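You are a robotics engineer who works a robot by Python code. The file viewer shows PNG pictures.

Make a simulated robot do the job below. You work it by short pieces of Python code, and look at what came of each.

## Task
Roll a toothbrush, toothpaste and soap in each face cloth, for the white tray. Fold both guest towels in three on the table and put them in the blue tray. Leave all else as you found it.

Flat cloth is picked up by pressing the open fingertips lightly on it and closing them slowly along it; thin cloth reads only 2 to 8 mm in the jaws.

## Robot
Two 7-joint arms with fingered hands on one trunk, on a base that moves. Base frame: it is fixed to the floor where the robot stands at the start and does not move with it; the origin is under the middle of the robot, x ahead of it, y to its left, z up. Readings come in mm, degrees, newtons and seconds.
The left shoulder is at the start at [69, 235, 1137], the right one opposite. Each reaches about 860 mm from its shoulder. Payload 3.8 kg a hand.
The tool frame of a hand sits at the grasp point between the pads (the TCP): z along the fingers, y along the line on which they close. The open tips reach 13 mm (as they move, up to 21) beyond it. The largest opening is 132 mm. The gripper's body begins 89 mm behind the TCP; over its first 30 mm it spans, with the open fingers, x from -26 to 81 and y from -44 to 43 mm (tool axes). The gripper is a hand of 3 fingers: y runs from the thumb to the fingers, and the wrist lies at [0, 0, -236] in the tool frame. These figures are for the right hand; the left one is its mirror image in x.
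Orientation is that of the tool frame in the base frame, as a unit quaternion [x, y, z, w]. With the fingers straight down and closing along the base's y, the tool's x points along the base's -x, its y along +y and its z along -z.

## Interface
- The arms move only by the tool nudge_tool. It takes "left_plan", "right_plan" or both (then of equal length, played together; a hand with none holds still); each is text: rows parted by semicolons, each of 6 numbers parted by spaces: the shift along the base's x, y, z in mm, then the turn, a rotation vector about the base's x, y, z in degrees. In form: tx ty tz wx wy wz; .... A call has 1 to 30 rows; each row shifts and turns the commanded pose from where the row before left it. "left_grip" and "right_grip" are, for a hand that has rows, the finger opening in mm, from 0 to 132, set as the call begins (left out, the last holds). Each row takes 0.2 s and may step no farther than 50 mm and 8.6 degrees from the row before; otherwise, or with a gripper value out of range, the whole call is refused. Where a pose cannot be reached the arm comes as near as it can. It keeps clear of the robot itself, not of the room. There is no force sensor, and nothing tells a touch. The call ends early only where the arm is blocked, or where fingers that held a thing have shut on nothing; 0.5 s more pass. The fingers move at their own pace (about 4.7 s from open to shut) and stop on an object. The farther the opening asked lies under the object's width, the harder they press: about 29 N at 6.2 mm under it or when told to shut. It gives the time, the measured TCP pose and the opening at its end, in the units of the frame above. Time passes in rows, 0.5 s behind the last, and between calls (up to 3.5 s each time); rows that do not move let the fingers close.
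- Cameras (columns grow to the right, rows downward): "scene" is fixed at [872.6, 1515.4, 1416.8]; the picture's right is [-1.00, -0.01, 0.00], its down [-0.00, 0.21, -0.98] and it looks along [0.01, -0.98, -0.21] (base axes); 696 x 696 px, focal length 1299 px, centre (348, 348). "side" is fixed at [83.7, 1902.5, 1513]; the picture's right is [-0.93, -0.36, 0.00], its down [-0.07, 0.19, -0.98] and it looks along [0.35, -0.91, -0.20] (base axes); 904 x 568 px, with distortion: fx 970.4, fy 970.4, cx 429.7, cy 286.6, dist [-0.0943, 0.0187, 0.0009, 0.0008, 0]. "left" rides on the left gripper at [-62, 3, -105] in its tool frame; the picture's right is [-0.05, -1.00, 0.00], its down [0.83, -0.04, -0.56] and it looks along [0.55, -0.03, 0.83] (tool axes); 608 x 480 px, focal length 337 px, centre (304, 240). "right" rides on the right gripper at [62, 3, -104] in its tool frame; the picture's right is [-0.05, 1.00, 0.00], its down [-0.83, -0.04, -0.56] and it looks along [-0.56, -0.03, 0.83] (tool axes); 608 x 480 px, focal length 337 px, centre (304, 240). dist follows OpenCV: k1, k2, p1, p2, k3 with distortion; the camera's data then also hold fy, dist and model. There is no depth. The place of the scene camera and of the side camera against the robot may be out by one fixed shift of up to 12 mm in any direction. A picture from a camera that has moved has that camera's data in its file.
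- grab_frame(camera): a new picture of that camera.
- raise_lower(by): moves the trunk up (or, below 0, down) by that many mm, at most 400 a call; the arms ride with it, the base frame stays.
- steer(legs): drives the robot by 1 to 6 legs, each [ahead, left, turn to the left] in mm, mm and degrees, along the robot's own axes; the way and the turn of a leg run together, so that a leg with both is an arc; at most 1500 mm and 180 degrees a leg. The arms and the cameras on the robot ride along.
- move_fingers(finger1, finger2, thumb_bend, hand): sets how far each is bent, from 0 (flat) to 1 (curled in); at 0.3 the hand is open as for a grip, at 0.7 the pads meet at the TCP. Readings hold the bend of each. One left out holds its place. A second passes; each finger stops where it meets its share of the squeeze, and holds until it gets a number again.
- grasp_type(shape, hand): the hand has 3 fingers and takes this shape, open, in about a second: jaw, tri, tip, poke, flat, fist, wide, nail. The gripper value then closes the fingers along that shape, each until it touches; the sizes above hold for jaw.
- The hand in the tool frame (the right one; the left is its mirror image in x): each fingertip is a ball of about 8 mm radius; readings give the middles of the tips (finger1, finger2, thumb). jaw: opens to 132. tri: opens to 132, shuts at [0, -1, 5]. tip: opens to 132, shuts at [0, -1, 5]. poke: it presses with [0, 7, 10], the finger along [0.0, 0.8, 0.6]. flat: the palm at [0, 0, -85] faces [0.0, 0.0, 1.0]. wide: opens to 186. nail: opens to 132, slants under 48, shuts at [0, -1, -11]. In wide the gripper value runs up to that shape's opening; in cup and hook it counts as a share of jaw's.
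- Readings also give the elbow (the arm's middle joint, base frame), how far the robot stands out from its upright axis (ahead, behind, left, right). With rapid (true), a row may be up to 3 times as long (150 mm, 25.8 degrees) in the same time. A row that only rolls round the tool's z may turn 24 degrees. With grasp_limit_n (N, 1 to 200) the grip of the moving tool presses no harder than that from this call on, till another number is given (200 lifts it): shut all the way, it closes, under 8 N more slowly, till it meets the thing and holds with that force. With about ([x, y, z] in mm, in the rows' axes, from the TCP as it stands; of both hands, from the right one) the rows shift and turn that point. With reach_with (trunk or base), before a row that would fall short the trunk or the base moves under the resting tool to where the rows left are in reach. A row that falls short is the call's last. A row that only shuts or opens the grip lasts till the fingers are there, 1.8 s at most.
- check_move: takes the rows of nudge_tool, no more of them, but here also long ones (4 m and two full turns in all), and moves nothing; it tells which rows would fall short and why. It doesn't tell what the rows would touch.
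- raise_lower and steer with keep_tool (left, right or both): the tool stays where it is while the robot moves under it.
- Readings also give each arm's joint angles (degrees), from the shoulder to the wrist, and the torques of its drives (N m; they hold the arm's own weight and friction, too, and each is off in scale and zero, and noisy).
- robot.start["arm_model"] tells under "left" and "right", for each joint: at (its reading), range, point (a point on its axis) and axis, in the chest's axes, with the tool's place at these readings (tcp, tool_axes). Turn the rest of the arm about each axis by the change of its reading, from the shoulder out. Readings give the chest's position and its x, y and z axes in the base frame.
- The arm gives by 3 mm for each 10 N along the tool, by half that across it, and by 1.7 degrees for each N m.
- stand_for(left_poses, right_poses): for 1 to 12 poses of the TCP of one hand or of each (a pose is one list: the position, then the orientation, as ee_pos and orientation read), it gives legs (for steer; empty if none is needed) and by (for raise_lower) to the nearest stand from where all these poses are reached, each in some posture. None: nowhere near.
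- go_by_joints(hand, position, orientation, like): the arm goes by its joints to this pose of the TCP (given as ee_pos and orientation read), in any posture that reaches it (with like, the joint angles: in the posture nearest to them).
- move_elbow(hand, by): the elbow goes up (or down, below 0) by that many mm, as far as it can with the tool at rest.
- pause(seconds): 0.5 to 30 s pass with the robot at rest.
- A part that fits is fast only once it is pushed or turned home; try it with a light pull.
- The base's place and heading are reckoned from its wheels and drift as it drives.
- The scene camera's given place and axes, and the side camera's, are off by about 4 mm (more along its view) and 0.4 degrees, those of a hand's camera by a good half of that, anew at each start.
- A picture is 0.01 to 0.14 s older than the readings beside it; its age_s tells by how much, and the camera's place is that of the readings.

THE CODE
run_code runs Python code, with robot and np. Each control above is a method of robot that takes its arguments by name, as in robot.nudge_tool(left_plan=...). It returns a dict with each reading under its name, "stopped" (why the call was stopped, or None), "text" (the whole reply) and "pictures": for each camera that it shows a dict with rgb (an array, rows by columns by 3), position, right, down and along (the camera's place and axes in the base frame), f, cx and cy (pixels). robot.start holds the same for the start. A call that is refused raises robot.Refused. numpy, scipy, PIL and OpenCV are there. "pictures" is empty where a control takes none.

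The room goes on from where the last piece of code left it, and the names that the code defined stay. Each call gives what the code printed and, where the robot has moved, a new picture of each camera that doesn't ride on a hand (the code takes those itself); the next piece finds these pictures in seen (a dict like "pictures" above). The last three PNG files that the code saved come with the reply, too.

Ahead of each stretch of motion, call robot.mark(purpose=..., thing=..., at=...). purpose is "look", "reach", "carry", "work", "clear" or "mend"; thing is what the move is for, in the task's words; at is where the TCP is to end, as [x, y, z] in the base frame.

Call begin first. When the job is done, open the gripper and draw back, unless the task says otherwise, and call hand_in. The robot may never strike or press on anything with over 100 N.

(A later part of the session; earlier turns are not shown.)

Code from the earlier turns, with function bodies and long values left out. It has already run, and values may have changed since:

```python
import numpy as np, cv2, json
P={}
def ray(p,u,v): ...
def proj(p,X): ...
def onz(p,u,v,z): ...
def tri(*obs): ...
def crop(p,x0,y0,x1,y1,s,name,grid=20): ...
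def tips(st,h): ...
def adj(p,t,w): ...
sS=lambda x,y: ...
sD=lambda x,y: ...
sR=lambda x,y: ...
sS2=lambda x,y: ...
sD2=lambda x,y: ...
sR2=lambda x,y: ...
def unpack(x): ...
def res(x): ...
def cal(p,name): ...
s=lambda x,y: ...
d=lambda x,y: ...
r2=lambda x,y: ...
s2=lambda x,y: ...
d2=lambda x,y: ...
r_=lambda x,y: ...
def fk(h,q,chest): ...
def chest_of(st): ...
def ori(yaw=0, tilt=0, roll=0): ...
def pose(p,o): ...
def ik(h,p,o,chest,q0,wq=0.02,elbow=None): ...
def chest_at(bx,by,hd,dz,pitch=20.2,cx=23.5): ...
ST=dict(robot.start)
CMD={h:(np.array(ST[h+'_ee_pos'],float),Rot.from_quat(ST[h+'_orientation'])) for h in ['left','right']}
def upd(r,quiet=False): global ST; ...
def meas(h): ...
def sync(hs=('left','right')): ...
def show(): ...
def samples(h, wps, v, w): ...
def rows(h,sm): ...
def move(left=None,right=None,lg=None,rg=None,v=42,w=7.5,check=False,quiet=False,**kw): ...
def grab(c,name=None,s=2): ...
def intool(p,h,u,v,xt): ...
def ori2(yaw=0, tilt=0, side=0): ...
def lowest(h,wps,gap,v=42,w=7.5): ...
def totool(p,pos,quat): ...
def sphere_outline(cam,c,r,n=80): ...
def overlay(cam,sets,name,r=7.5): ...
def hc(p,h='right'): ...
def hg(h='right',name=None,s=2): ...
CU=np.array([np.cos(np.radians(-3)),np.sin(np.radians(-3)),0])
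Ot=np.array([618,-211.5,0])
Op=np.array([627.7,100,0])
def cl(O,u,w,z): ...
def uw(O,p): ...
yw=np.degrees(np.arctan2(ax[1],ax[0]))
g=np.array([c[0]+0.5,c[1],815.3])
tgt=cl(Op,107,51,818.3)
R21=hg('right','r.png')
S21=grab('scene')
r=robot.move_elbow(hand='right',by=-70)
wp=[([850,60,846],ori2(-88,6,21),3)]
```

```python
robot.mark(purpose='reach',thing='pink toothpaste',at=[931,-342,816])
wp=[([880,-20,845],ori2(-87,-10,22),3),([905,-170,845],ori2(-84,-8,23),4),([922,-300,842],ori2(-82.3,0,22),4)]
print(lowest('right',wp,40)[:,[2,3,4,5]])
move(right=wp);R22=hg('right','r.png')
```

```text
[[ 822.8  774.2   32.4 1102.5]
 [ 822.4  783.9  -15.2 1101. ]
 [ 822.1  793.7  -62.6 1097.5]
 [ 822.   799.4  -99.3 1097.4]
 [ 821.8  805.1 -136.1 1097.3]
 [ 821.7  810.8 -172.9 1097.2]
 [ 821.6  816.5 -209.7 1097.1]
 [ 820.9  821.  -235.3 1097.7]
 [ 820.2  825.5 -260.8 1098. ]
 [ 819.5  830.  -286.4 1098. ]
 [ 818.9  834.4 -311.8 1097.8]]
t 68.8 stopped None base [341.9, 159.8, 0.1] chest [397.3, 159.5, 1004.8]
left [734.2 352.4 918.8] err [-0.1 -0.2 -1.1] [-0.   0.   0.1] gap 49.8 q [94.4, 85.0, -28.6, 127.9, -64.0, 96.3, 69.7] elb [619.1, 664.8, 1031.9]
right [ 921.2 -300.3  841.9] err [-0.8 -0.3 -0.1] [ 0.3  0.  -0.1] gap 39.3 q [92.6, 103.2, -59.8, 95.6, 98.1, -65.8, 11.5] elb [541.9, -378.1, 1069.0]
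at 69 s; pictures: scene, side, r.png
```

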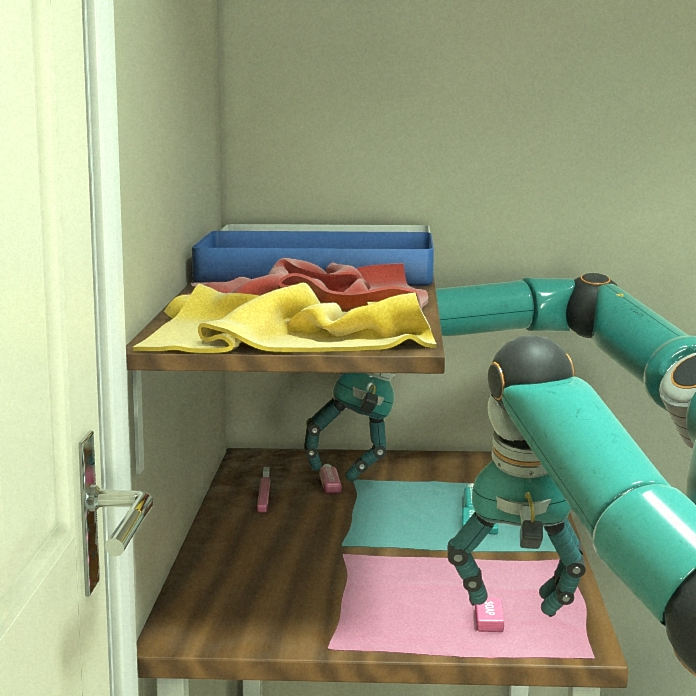

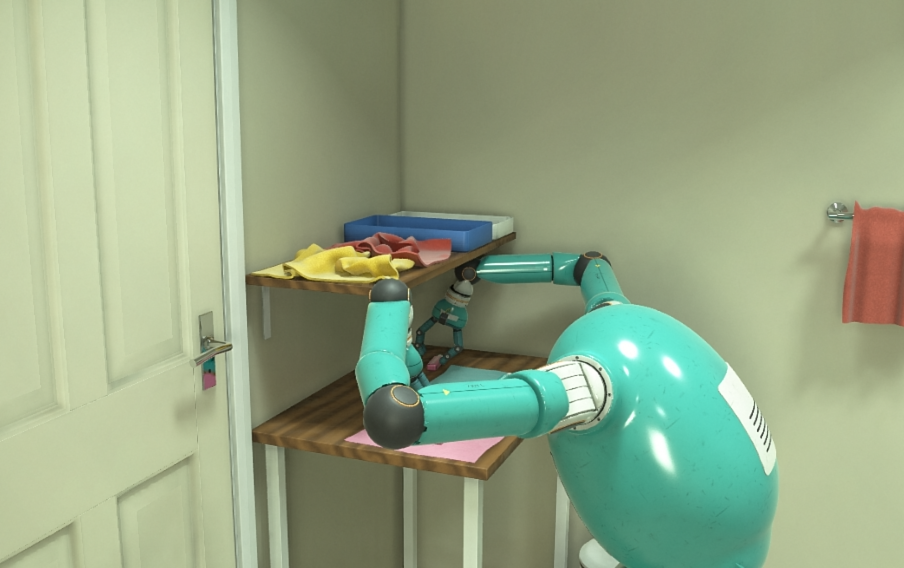

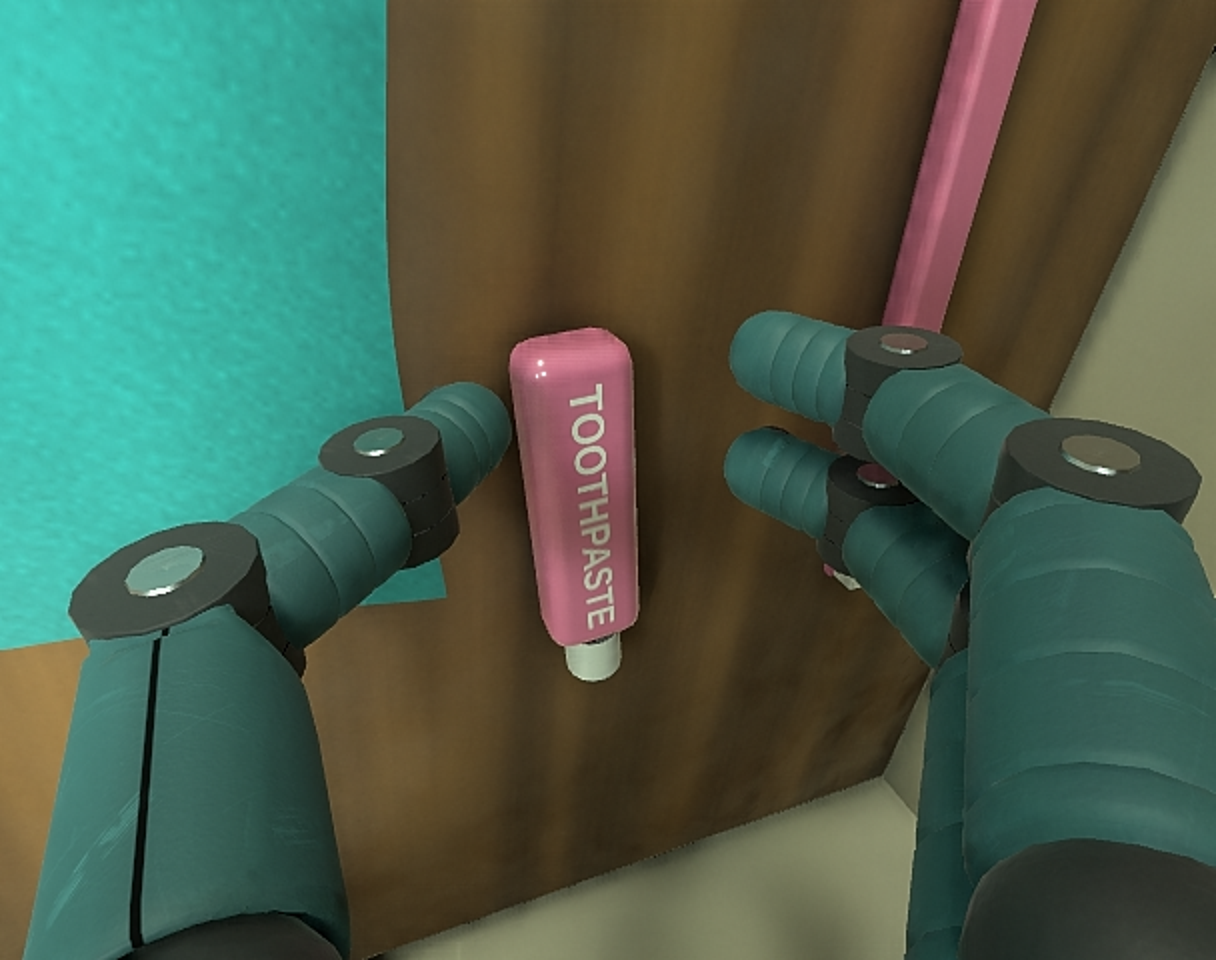

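```python
a=onz(R22,586/2,385/2,819.5);b=onz(R22,602/2,626/2,819.5);print(a,b,np.linalg.norm(a-b))
ax=(b-a)/np.linalg.norm(b-a);g=a+ax*37;g[2]=817.5;yw=np.degrees(np.arctan2(ax[1],ax[0]));print(g,yw)
print('brush',onz(R22,1005/2,5/2,811),onz(R22,918/2,320/2,811))
wp=[(g+[-2,10,13],ori2(yw,0,13),2),(g,ori2(yw,0,3),3)]
print(lowest('right',wp,40))
move(right=wp);R23=hg('right','r.png')
```

```text
[ 922.8 -300.9  819.5] [ 931.2 -370.3  819.5] 69.85118210738995
[ 927.3 -337.7  817.5] -83.08685951386789
brush [1016.1 -226.9  811. ] [1019.1 -294.9  811. ]
[[ 898.6 -317.   815.1  853.3 -322.9 1098.3]
 [ 899.3 -330.8  811.3  872.6 -334.1 1097.5]
 [ 899.4 -334.2  808.5  886.6 -335.8 1095.8]
 [ 899.5 -337.6  805.8  900.8 -337.5 1093.4]
 [ 899.8 -341.   803.   915.  -339.2 1090.2]]
t 70.1 stopped None base [341.9, 159.8, 0.1] chest [397.2, 159.7, 1006.7]
left [734.3 352.4 918.8] err [ 0.  -0.2 -1.1] [ 0.1  0.1 -0. ] gap 49.8 q [94.0, 85.0, -28.8, 128.1, -64.3, 96.0, 69.6] elb [619.0, 666.0, 1034.1]
right [ 926.7 -337.1  817.6] err [-0.6  0.6  0.1] [0.1 0.1 0.3] gap 39.3 q [100.5, 87.9, -64.2, 70.1, 96.3, -88.9, 0.2] elb [616.1, -348.0, 1040.9]
at 70 s; pictures: scene, side, r.png
```

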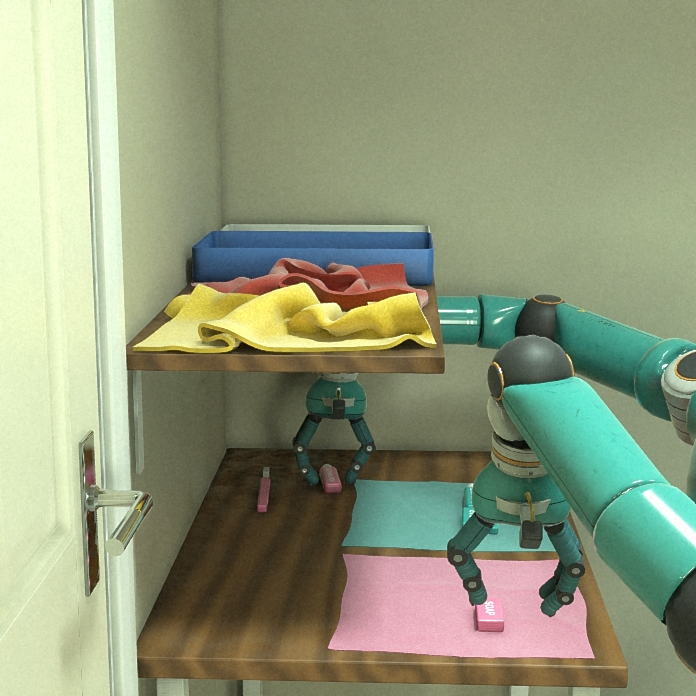

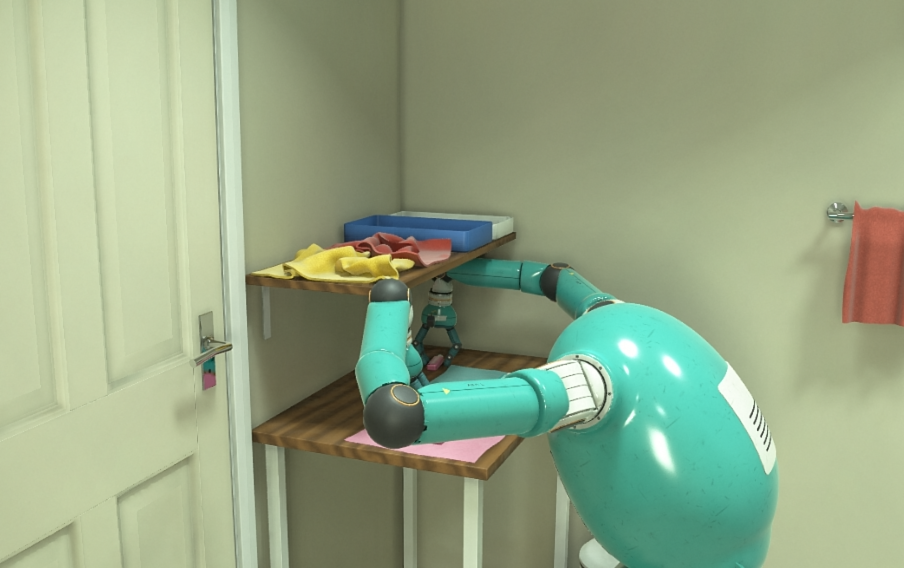

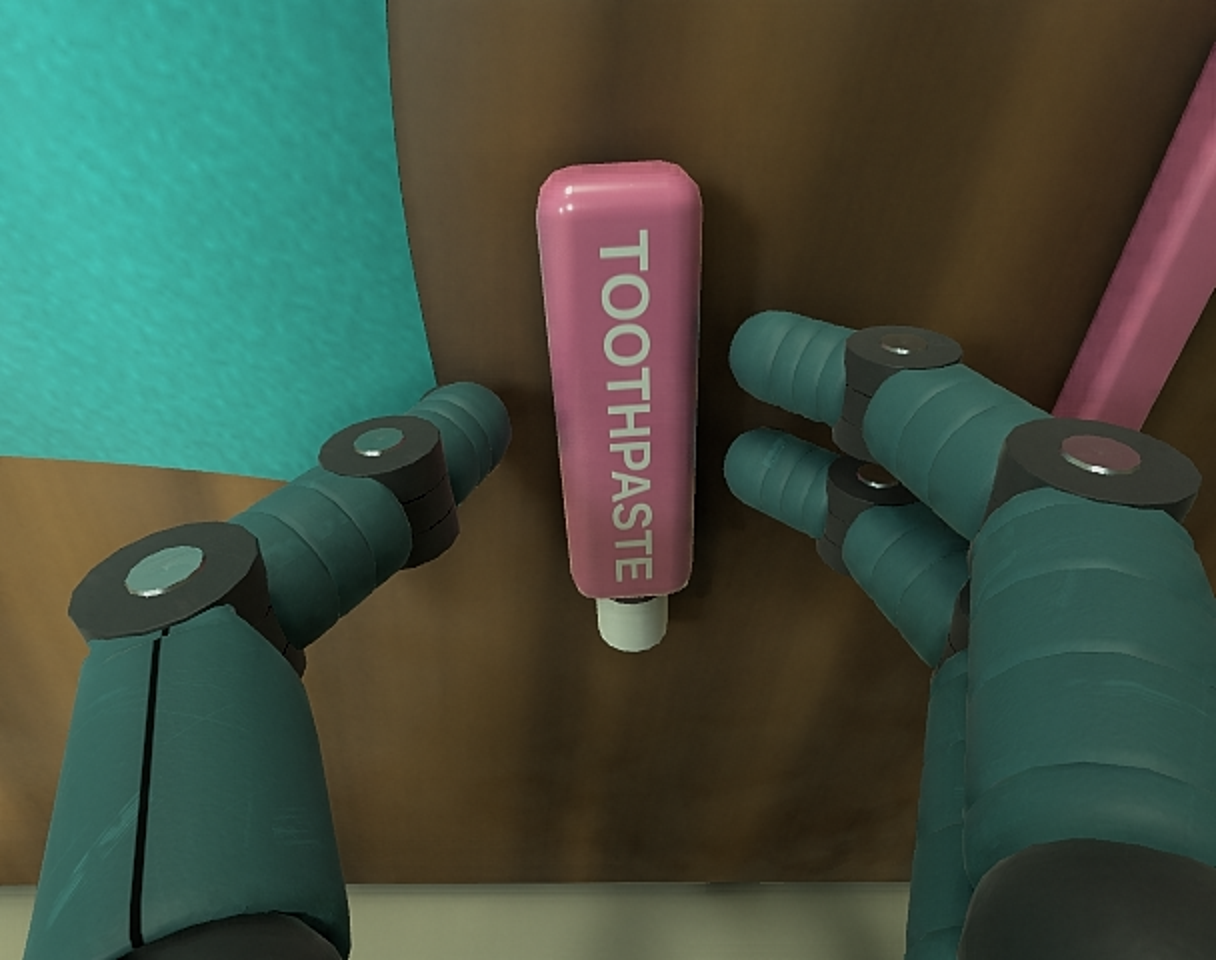

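```python
sp=[onz(R21,u/2,v/2,818) for u,v in [(383,50),(560,42),(578,378),(442,392)]];print([uw(Op,p) for p in sp])
tl=onz(R23,620/2,164/2,809);tlx=meas('right')[1].inv().apply(tl-meas('right')[0]);print('tail in tool',tlx)
move(right=[(g+CMD['right'][1].apply([0,1.2,0]),None,1),(None,None,2)],rg=12,grasp_limit_n=8)
wend=(uw(Op,sp[2])[1]+uw(Op,sp[3])[1])/2;un=(uw(Op,sp[0])[0]+uw(Op,sp[3])[0])/2
tgt=cl(Op,un+11.5,wend-2-tlx[0],820.3);print(uw(Op,tgt))
robot.mark(purpose='carry',thing='pink toothpaste',at=tgt.tolist())
wp=[(g+[0,3,11],ori2(yw,0,9),1),([905,-290,842],ori2(-85,-2,23),2),([835,-40,843],ori2(-90,-12,19),7),(tgt+[12,-18,13],ori2(-93,-7,6),3),(tgt+[0,-2,2],ori2(-93,0,3),2)]
print(lowest('right',wp,24))
if 18<ST['right_finger_gap']<28:
    move(right=wp);R24=hg('right','r.png')
```

```text
[array([ 92.7,  82.6, 818. ]), array([120.5,  82.7, 818. ]), array([120.7,  21.7, 818. ]), array([ 91.9,  22.9, 818. ])]
tail in tool [43.   0.9  8.8]
t 70.9 stopped None base [341.9, 159.8, 0.1] chest [397.1, 159.7, 1006.7]
left [734.2 352.4 918.8] err [-0.1 -0.2 -1.1] [-0.   0.   0.1] gap 49.8 q [94.0, 85.0, -28.8, 128.0, -64.3, 96.0, 69.6] elb [619.0, 666.0, 1034.1]
right [ 928.  -337.   817.4] err [-0.5  0.5 -0.2] [ 0.1 -0.   0.3] gap 24.0 q [100.6, 87.7, -64.2, 69.8, 96.1, -88.9, 0.1] elb [617.1, -347.1, 1040.0]
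[103.8 -22.7 820.3]
[[ 908.4 -337.   812.4  890.6 -339.1 1098.6]
 [ 898.4 -314.   816.9  851.8 -322.7 1099.1]
 [ 888.6 -291.   821.6  813.8 -305.6 1096.1]
 [ 878.4 -254.8  821.9  806.  -274.2 1096.8]
 [ 868.3 -218.6  822.2  798.1 -242.8 1097.4]
 [ 858.2 -182.4  822.5  790.2 -211.5 1097.8]
 [ 848.  -146.2  822.9  782.3 -180.2 1098.1]
 [ 837.9 -110.   823.3  774.3 -148.9 1098.3]
 [ 827.8  -73.8  823.6  766.3 -117.6 1098.3]
 [ 817.7  -37.7  824.   758.2  -86.4 1098.3]
 [ 786.    -6.6  822.   743.7  -48.8 1101.4]
 [ 754.4   24.6  820.1  729.7  -11.1 1103. ]
 [ 722.9   55.8  818.3  716.1   26.6 1103.3]
 [ 716.7   63.4  813.3  717.    48.6 1099.6]
 [ 710.5   70.9  808.3  717.9   70.6 1095. ]]
t 74.4 stopped None base [341.9, 159.8, 0.1] chest [397.1, 159.7, 1006.2]
left [734.1 352.3 918.9] err [-0.2 -0.3 -1. ] [0. 0. 0.] gap 49.8 q [94.1, 84.9, -28.7, 128.0, -64.2, 96.1, 69.6] elb [619.0, 665.1, 1033.0]
right [730.   70.1 822.2] err [-0.2  0.2 -0.1] [-0.  0. -0.] gap 23.5 q [115.4, 59.5, -65.8, 130.7, 95.3, -94.1, 100.5] elb [729.0, -226.9, 1035.0]
at 74 s; pictures: scene, side, r.png
```

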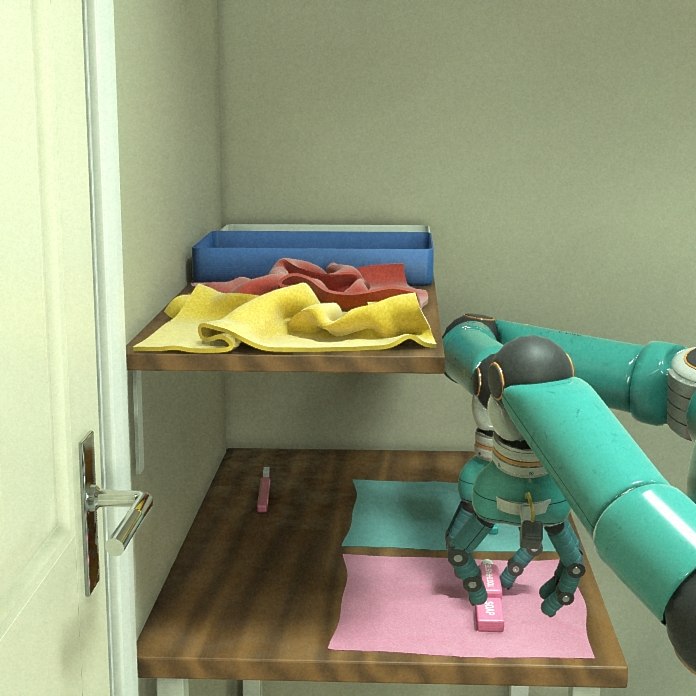

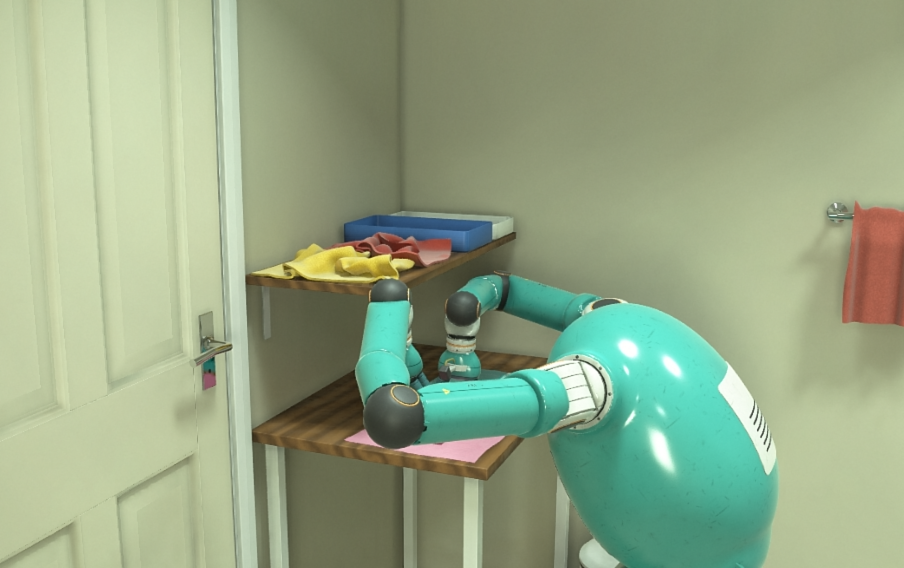

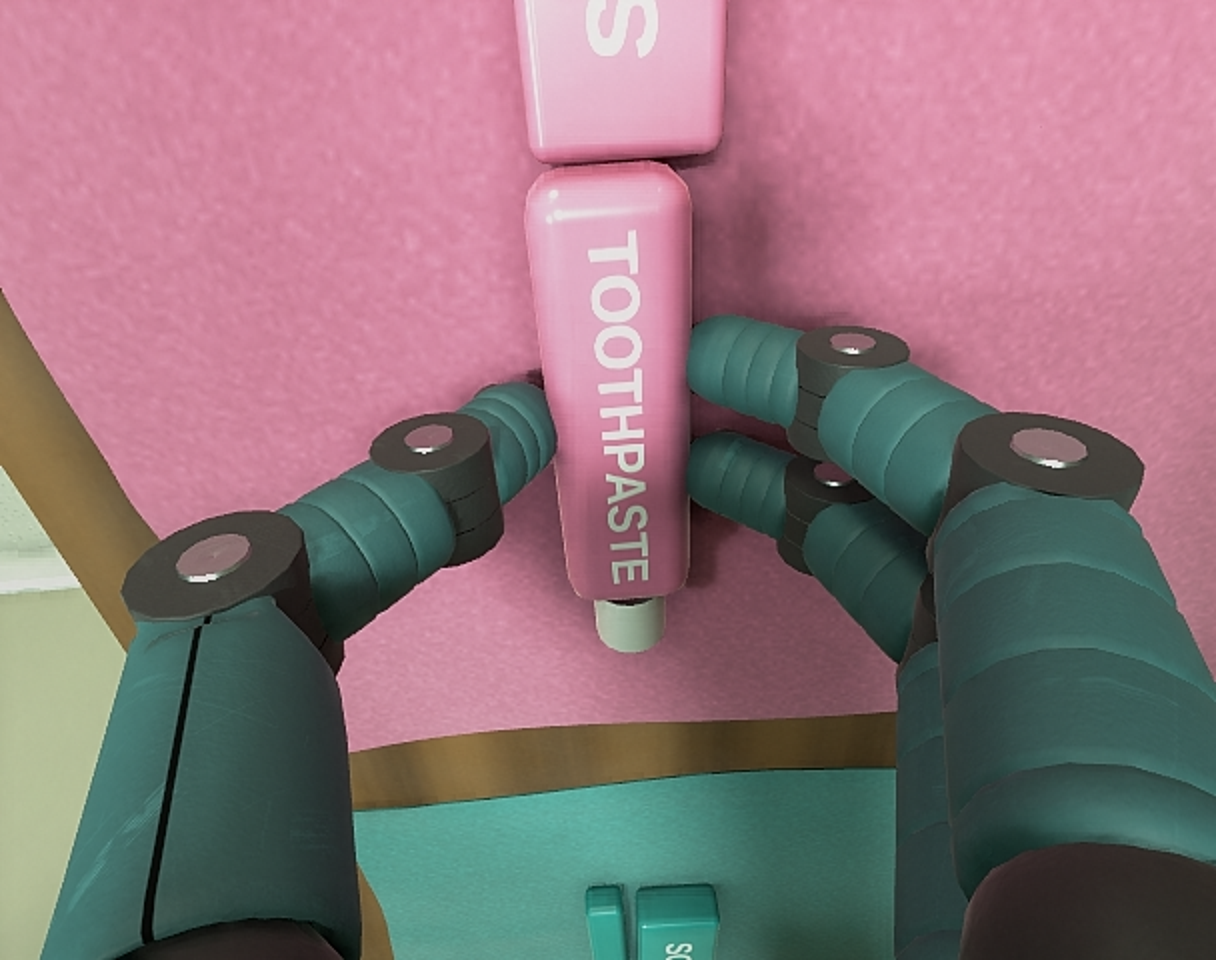

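```python
t2=tgt+[0.5,-2,0]
move(right=[(t2,None,1)],quiet=True)
robot.mark(purpose='clear',thing='pink toothpaste',at=(t2+[0,-15,26]).tolist())
move(right=[(None,None,1)],rg=32,quiet=True)
robot.mark(purpose='reach',thing='pink toothbrush',at=[1022,-261,814])
wp=[(t2+[0,-6,13],ori2(-93,-8,3),1),(t2+[2,-20,27],ori2(-93,-20,5),2),([830,-20,845],ori2(-91,-16,18),3),([1005,-240,840],ori2(-86.5,0,21),8)]
print(lowest('right',wp,32))
move(right=wp);R25=hg('right','r.png')
```

```text
[[ 707.1   66.   819.1  716.7   31.8 1103.7]
 [ 708.2   59.8  825.8  712.3    0.9 1105.7]
 [ 756.5   38.4  832.5  708.   -29.3 1105.2]
 [ 742.4   30.3  830.2  723.8  -46.6 1104.1]
 [ 775.5    7.1  827.7  739.8  -63.6 1101.6]
 [ 808.8  -16.3  825.3  756.   -80.6 1097.8]
 [ 830.7  -44.4  824.4  776.8 -101.2 1098.6]
 [ 852.7  -72.5  823.5  797.5 -121.8 1099.1]
 [ 874.6 -100.6  822.7  818.2 -142.4 1099.5]
 [ 896.5 -128.7  821.8  838.8 -162.9 1099.5]
 [ 918.5 -156.8  821.   859.4 -183.5 1099.4]
 [ 940.5 -185.   820.2  879.8 -204.  1098.9]
 [ 962.4 -213.1  819.5  900.2 -224.6 1098.3]
 [ 984.4 -241.3  818.7  920.6 -245.2 1097.3]]
t 79.3 stopped None base [341.9, 159.8, 0.1] chest [397.0, 159.7, 1006.7]
left [734.  352.3 918.9] err [-0.3 -0.3 -1. ] [0. 0. 0.] gap 49.8 q [94.0, 85.0, -28.8, 128.1, -64.3, 96.0, 69.6] elb [618.9, 666.1, 1034.1]
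right [1004.4 -239.9  839.9] err [-0.6  0.1 -0.1] [0.1 0.1 0.1] gap 31.6 q [100.0, 82.9, -57.8, 81.1, 86.3, -76.0, 19.9] elb [637.0, -335.0, 1030.1]
at 79 s; pictures: scene, side, r.png
```

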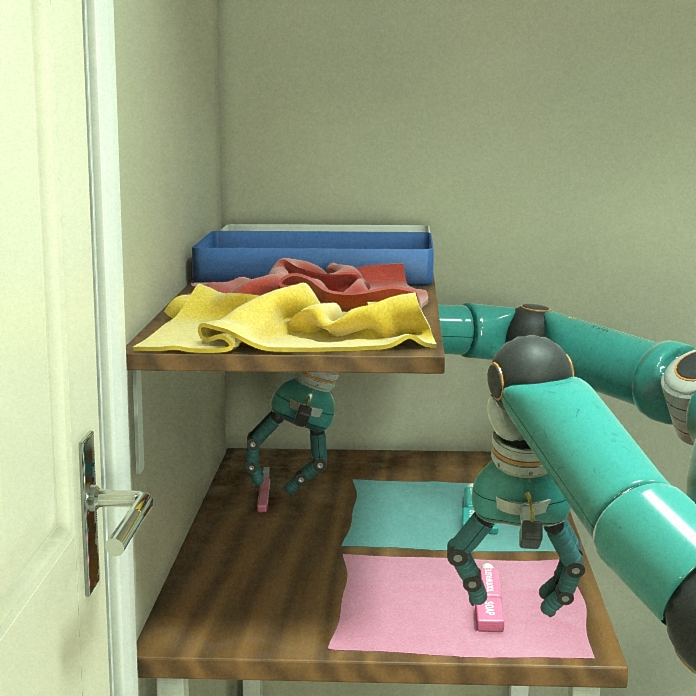

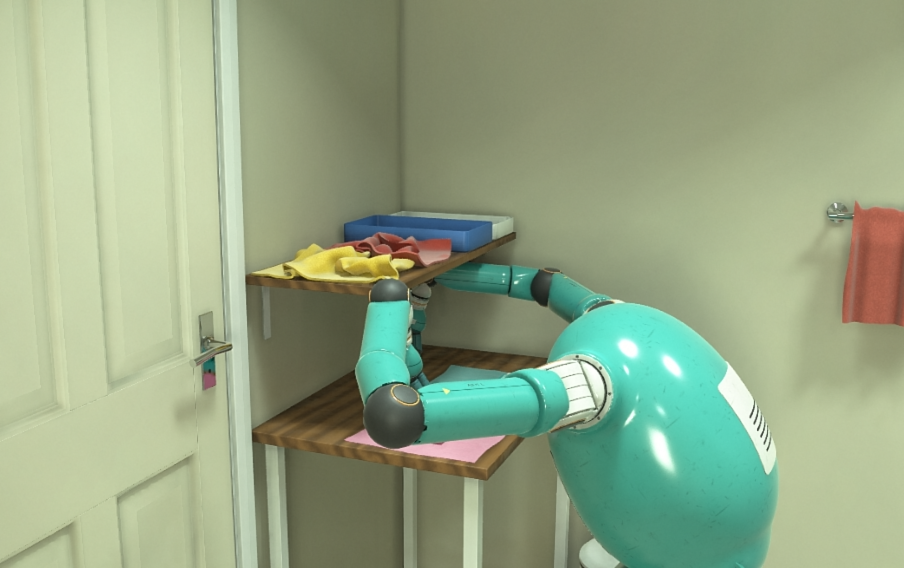

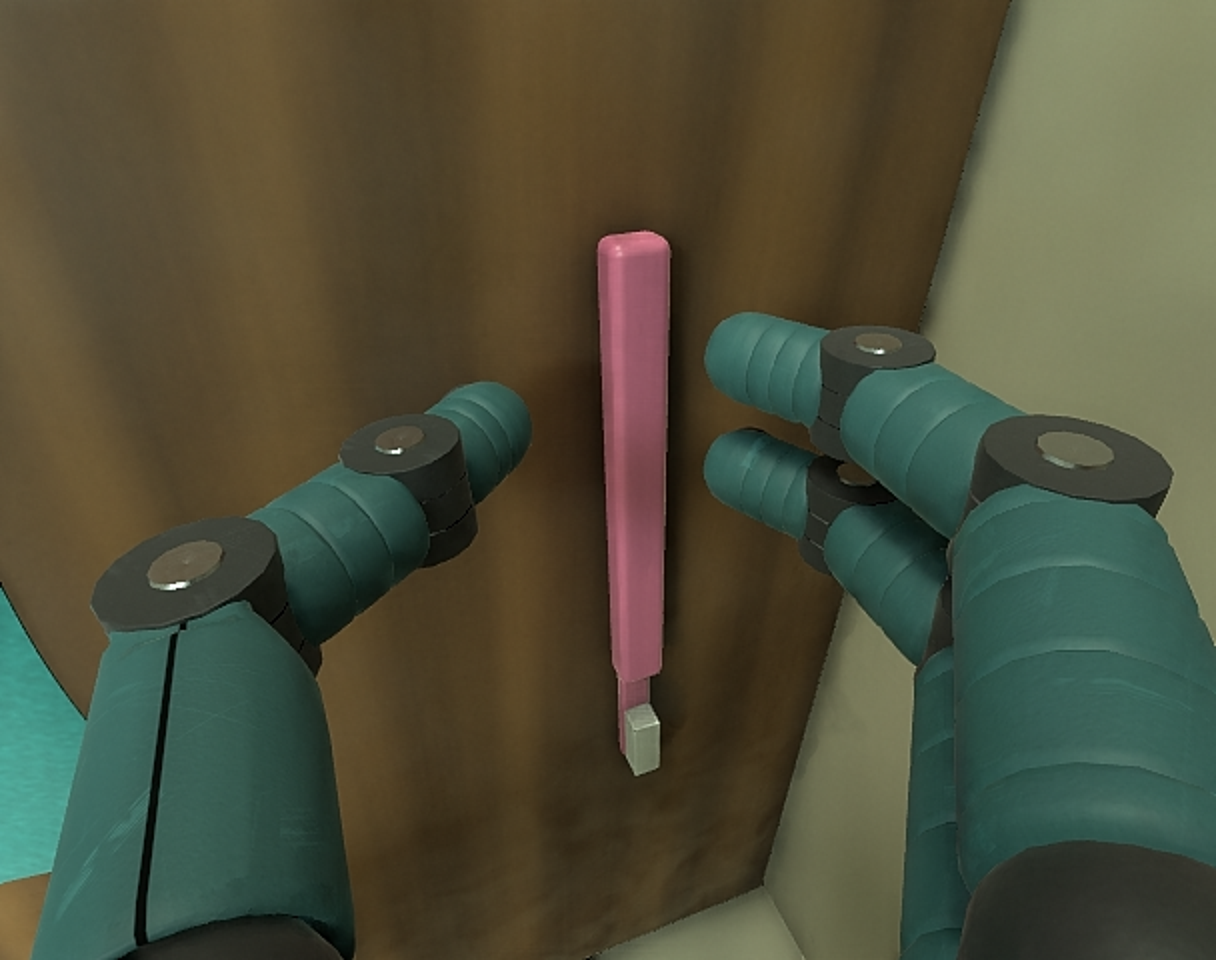

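```python
a=onz(R25,643/2,243/2,811);b=onz(R25,641/2,677/2,811);print(a,b,np.linalg.norm(a-b))
ax=(b-a)/np.linalg.norm(b-a);g=a+ax*43;g[2]=813.3;yw=np.degrees(np.arctan2(ax[1],ax[0]));print(g,yw)
wp=[(g+[-3,5,14],ori2(yw,0,11),2),(g+[0,0,4],ori2(yw,0,2),2),(g,ori2(yw,0,0),1)]
print(lowest('right',wp,32))
move(right=wp);R26=hg('right','r.png')
```

```text
[1020.3 -214.7  811. ] [1024.5 -343.   811. ] 128.3656721106188
[1021.7 -257.7  813.3] -88.11989345448448
[[ 990.2 -247.4  814.2  946.9 -249.6 1097.5]
 [ 996.1 -253.5  809.8  973.7 -254.2 1096. ]
 [ 996.9 -256.   806.6  993.5 -256.1 1093.8]
 [ 997.9 -258.5  803.5 1013.5 -258.  1090.2]
 [1045.3 -244.9  800.3 1021.7 -257.7 1086.3]]
t 80.7 stopped None base [341.9, 159.8, 0.1] chest [396.8, 159.6, 1006.8]
left [733.9 352.2 919. ] err [-0.4 -0.4 -0.9] [0. 0. 0.] gap 49.8 q [94.0, 84.9, -28.8, 128.0, -64.3, 96.0, 69.6] elb [618.9, 666.1, 1034.1]
right [1021.4 -257.2  814. ] err [-0.3  0.5  0.7] [-0.1  0.1  0.1] gap 31.6 q [111.8, 60.4, -64.0, 36.8, 84.8, -96.0, -0.4] elb [724.9, -235.9, 1022.1]
at 81 s; pictures: scene, side, r.png
```

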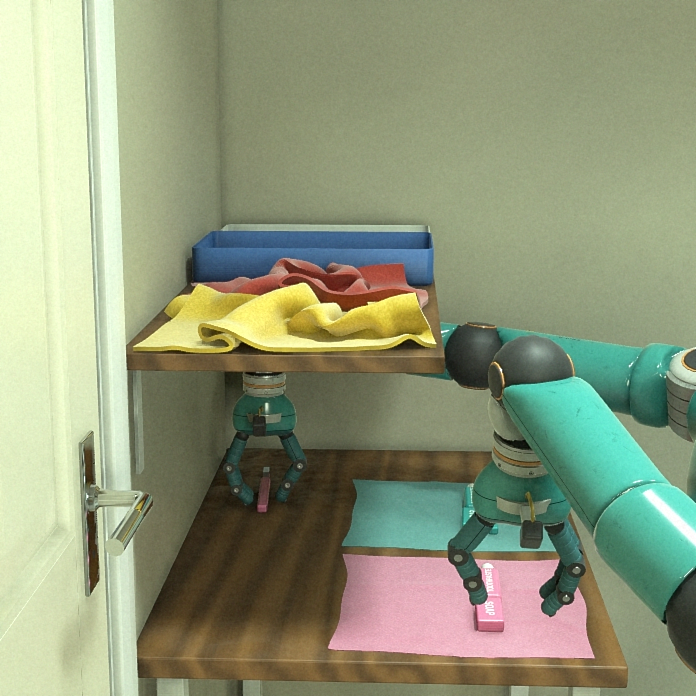

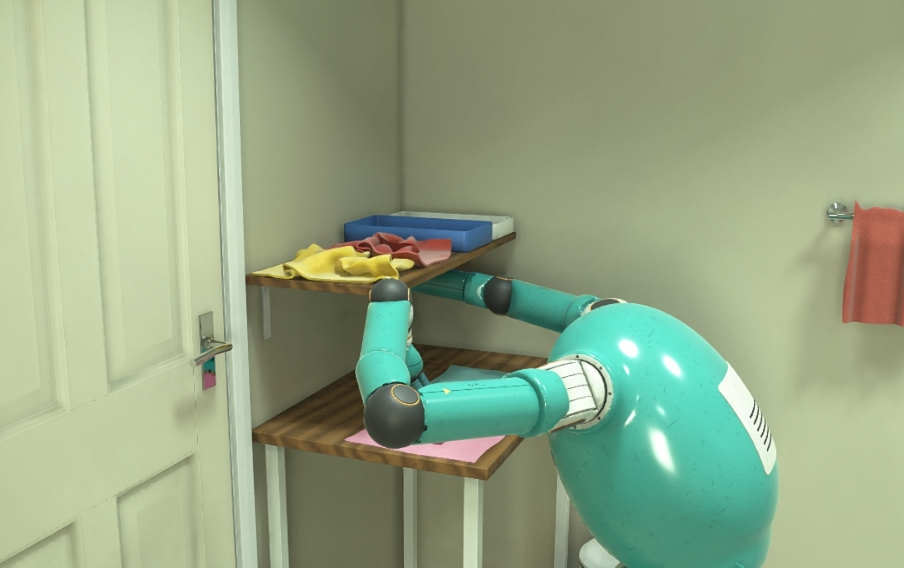

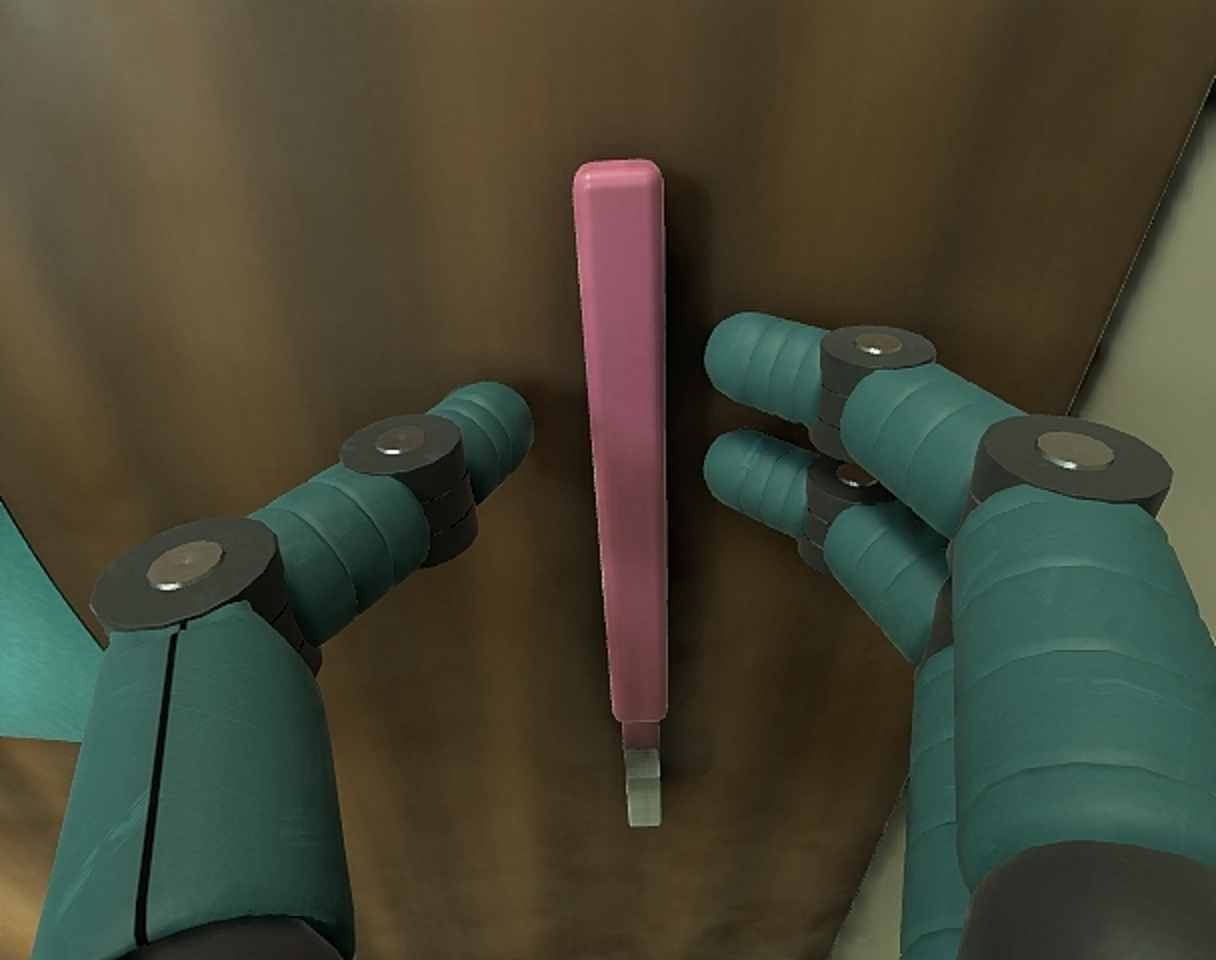

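```python
move(right=[(g+[1.2,0,0.8],None,1),(None,None,3)],rg=2,grasp_limit_n=8)
print(ST['right_fingertips'])
tgt=cl(Op,82.5,42,831)
robot.mark(purpose='carry',thing='pink toothbrush',at=tgt.tolist())
wp=[(g+[0,0,13],ori2(yw,0,8),2),([985,-215,842],ori2(-89,0,23),3),([830,40,845],ori2(-92,-4,23),8),(tgt+[22,-12,13],ori2(-93,-3,20),3),(tgt+[3,0,9],ori2(-93,-1,15),1),(tgt+[0,0,1],ori2(-93,0,9),2)]
print(lowest('right',wp,13))
move(right=wp);R27=hg('right','r.png');L27=grab('left','l.png')
```

```text
t 82.0 stopped None base [341.9, 159.8, 0.1] chest [397.1, 159.7, 1006.7]
left [734.1 352.4 918.8] err [-0.2 -0.2 -1.1] [-0.   0.   0.1] gap 49.8 q [94.0, 85.0, -28.8, 128.0, -64.3, 96.0, 69.6] elb [618.9, 666.1, 1034.1]
right [1022.5 -257.4  814.2] err [-0.4  0.3  0.1] [-0.2 -0.   0.1] gap 11.2 q [112.0, 60.1, -64.0, 36.4, 84.6, -96.0, -0.5] elb [725.9, -234.9, 1022.0]
[[11.8, 12.7, 5.5], [-12.2, 13.0, 4.8], [-0.3, -13.6, 3.8]]
[[1008.2 -258.2  806.2 1005.8 -258.3 1092.6]
 [1008.  -258.2  811.3  988.9 -258.8 1097. ]
 [ 996.5 -243.8  815.4  956.4 -244.9 1098.5]
 [ 985.  -229.5  819.5  924.3 -230.8 1098.2]
 [ 973.6 -215.2  823.7  892.8 -216.6 1096.2]
 [ 954.2 -183.2  824.1  873.4 -186.  1096.6]
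 [ 934.9 -151.1  824.5  854.  -155.4 1096.9]
 [ 915.5 -119.1  824.9  834.6 -124.9 1097.3]
 [ 896.1  -87.   825.2  815.1  -94.3 1097.6]
 [ 876.7  -55.   825.6  795.7  -63.7 1097.9]
 [ 857.4  -23.   826.   776.2  -33.1 1098.2]
 [ 838.     9.1  826.4  756.8   -2.5 1098.4]
 [ 818.6   41.1  826.8  737.3   28.1 1098.7]
 [ 786.6   69.7  826.6  709.2   58.1 1100. ]
 [ 754.5   98.2  826.5  681.1   88.2 1101.3]
 [ 722.4  126.8  826.4  653.1  118.3 1102.5]
 [ 702.6  138.4  823.4  654.1  136.8 1104.9]
 [ 700.7  138.4  820.1  664.7  138.2 1103.8]
 [ 698.8  138.3  816.8  675.4  139.6 1102.1]]
t 86.1 stopped None base [341.9, 159.8, 0.1] chest [397.3, 159.5, 1006.0]
left [734.2 352.4 918.9] err [-0.1 -0.2 -1. ] [0. 0. 0.] gap 49.8 q [94.1, 85.0, -28.7, 128.0, -64.2, 96.1, 69.6] elb [619.0, 665.0, 1033.2]
right [711.3 138.1 832.1] err [-1.   0.5  0.1] [ 0.2  0.1 -0.1] gap 11.4 q [120.0, 44.6, -66.1, 129.5, 90.6, -98.5, 114.3] elb [758.8, -145.9, 1036.0]
at 86 s; pictures: scene, side, r.png, l.png
```

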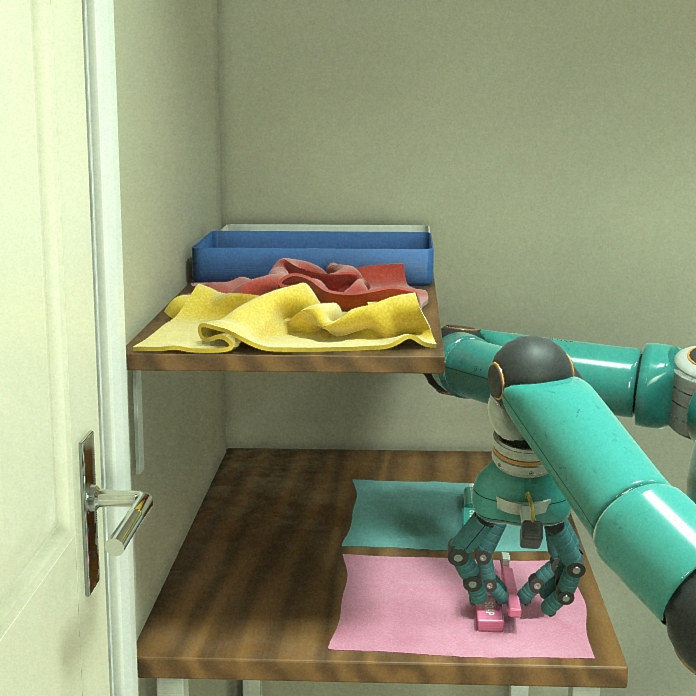

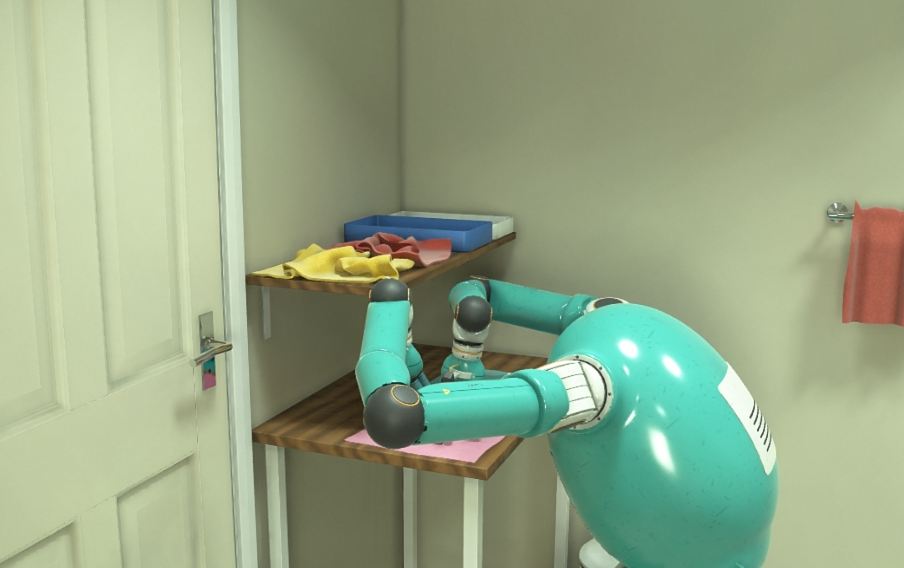

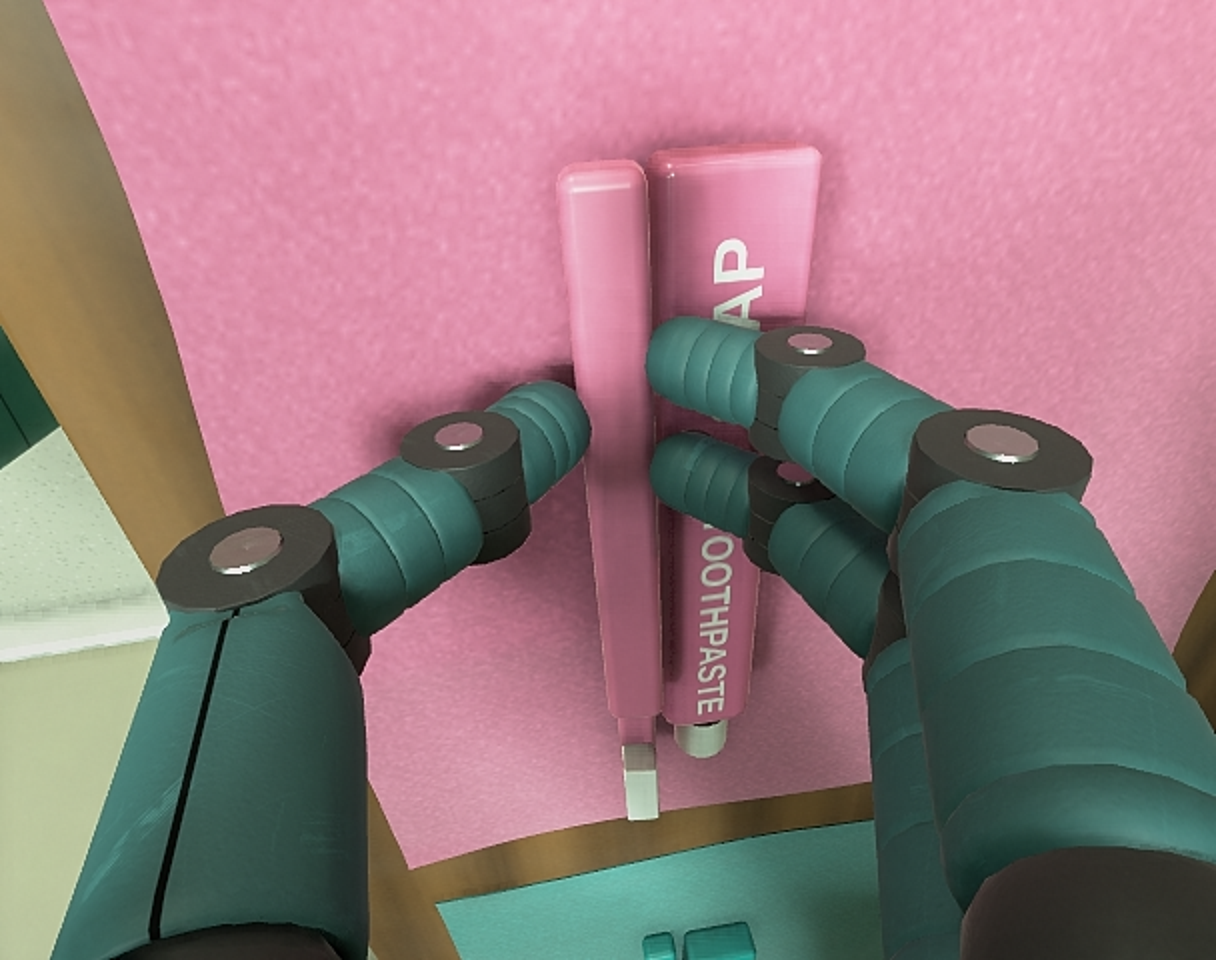

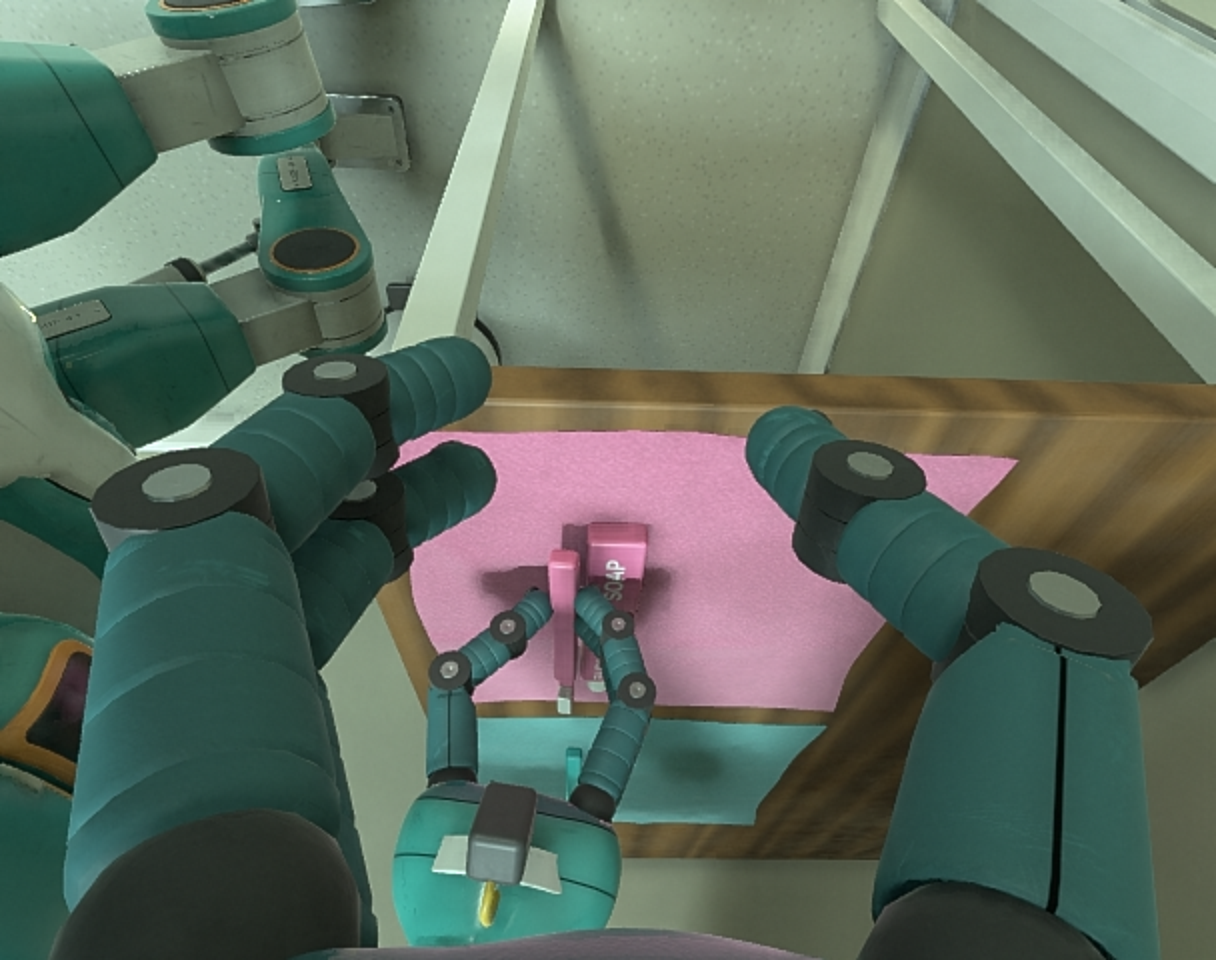

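```python
t2=tgt+CU*2+[0,0,0]
move(right=[(t2,None,1)],quiet=True)
robot.mark(purpose='clear',thing='pink toothbrush',at=(t2+[0,-40,14]).tolist())
move(right=[(None,None,1)],rg=26,quiet=True)
move(right=[(t2+[0,-3,8],ori2(-93,-7,8),1),(t2+[0,-50,14],ori2(-93,-14,6),2)])
R28=hg('right','r.png');L28=grab('left','l.png')
qR=ST['right_joint angles'];qL=ST['left_joint angles']
def study(base,poses,dz=-121,pitch=32.2,cx=55):
    ch=chest_at(*base,dz,pitch,cx);print('base',base)
    for nm,h,p,o in poses:
        q,e,el=ik(h,np.array(p),o,ch,[100,60,-60,90,90,-95,20] if h=='right' else [100,60,-60,90,-90,95,60],elbow=p[2]+236-20)
        print('  ',nm,h,'err %.1f'%e,q.round(0),el.round(0))
def clothposes(O):
    return [('near',h,cl(O,25,w,815),ori2(y)) for h,w,y in (('left',118,87),('right',-118,-93))]+[('far',h,cl(O,262,w,815),ori2(y)) for h,w,y in (('left',105,87),('right',-105,-93))]+[('tail',h,cl(O,20,w,830),ori2(y)) for h,w,y in (('left',105,87),('right',-105,-93))]
study((280,120,0),clothposes(Op))
study((300,60,-15),clothposes(Ot))
study((320,100,-20),clothposes(Ot))
study((340,120,-25),clothposes(Ot))
```

```text
t 89.1 stopped None base [341.9, 159.9, 0.1] chest [397.2, 159.7, 1006.0]
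left [734.2 352.6 918.8] err [-0.1  0.  -1.1] [-0.   0.   0.1] gap 49.8 q [94.1, 85.0, -28.7, 128.0, -64.2, 96.1, 69.6] elb [618.9, 666.0, 1033.1]
right [713.7  87.6 845.6] err [-0.6  0.1  0.6] [-0.1 -0.2  0. ] gap 26.9 q [108.9, 65.0, -54.4, 139.3, 93.1, -86.8, 103.6] elb [709.0, -260.9, 1022.0]
base (280, 120, 0)
   near left err 0.0 [114.  61. -66. 131. -83.  93.  93.] [ 663.  515. 1030.]
   near right err 0.0 [110.  69. -62. 137.  98. -93.  96.] [ 634. -317. 1031.]
   far left err 0.0 [120.  43. -72.  71. -88.  94.  52.] [ 699.  417. 1030.]
   far right err 0.0 [117.  54. -71.  80.  93. -94.  56.] [ 681. -237. 1030.]
   tail left err 0.0 [118.  59. -67. 130. -80.  93.  96.] [ 668.  502. 1045.]
   tail right err 0.0 [114.  68. -64. 136. 101. -93.  99.] [ 642. -304. 1045.]
base (300, 60, -15)
   near left err 0.0 [122.  32. -71. 110. -86.  94. 117.] [ 772.  177. 1030.]
   near right err 0.0 [ 86.  92. -43. 126.  98. -93.  46.] [ 398. -510. 1032.]
   far left err 0.0 [124.  28. -73.  58. -89.  94.  69.] [ 765.  153. 1030.]
   far right err 0.0 [116.  57. -71.  65.  92. -94.  23.] [ 585. -402. 1029.]
   tail left err 0.0 [125.  31. -71. 108. -83.  93. 117.] [ 767.  164. 1045.]
   tail right err 0.0 [ 94.  93. -49. 128. 101. -93.  48.] [ 403. -508. 1047.]
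base (320, 100, -20)
   near left err 0.0 [123.  30. -71. 108. -86.  94. 122.] [ 796.  165. 1030.]
   near right err 0.0 [ 89.  91. -46. 122.  98. -93.  38.] [ 376. -476. 1032.]
   far left err 0.0 [123.  30. -73.  62. -89.  94.  75.] [ 796.  164. 1030.]
   far right err 0.0 [117.  53. -72.  60.  91. -94.  16.] [ 578. -369. 1029.]
   tail left err 0.0 [126.  29. -71. 106. -84.  93. 122.] [ 790.  152. 1045.]
   tail right err 0.0 [ 95.  92. -51. 124. 100. -93.  40.] [ 378. -474. 1046.]
base (340, 120, -25)
   near left err 0.0 [123.  31. -71. 110. -86.  94. 128.] [ 823.  148. 1030.]
   near right err 0.0 [ 94.  88. -52. 119.  97. -93.  34.] [ 366. -457. 1031.]
   far left err 0.0 [122.  36. -73.  70. -88.  94.  83.] [ 834.  174. 1030.]
   far right err 0.0 [118.  48. -72.  56.  91. -94.  12.] [ 576. -349. 1029.]
   tail left err 0.0 [126.  30. -71. 107. -83.  93. 128.] [ 815.  136. 1045.]
   tail right err 0.0 [100.  89. -56. 121. 100. -93.  36.] [ 368. -456. 1046.]
at 89 s; pictures: scene, side, r.png, l.png
```

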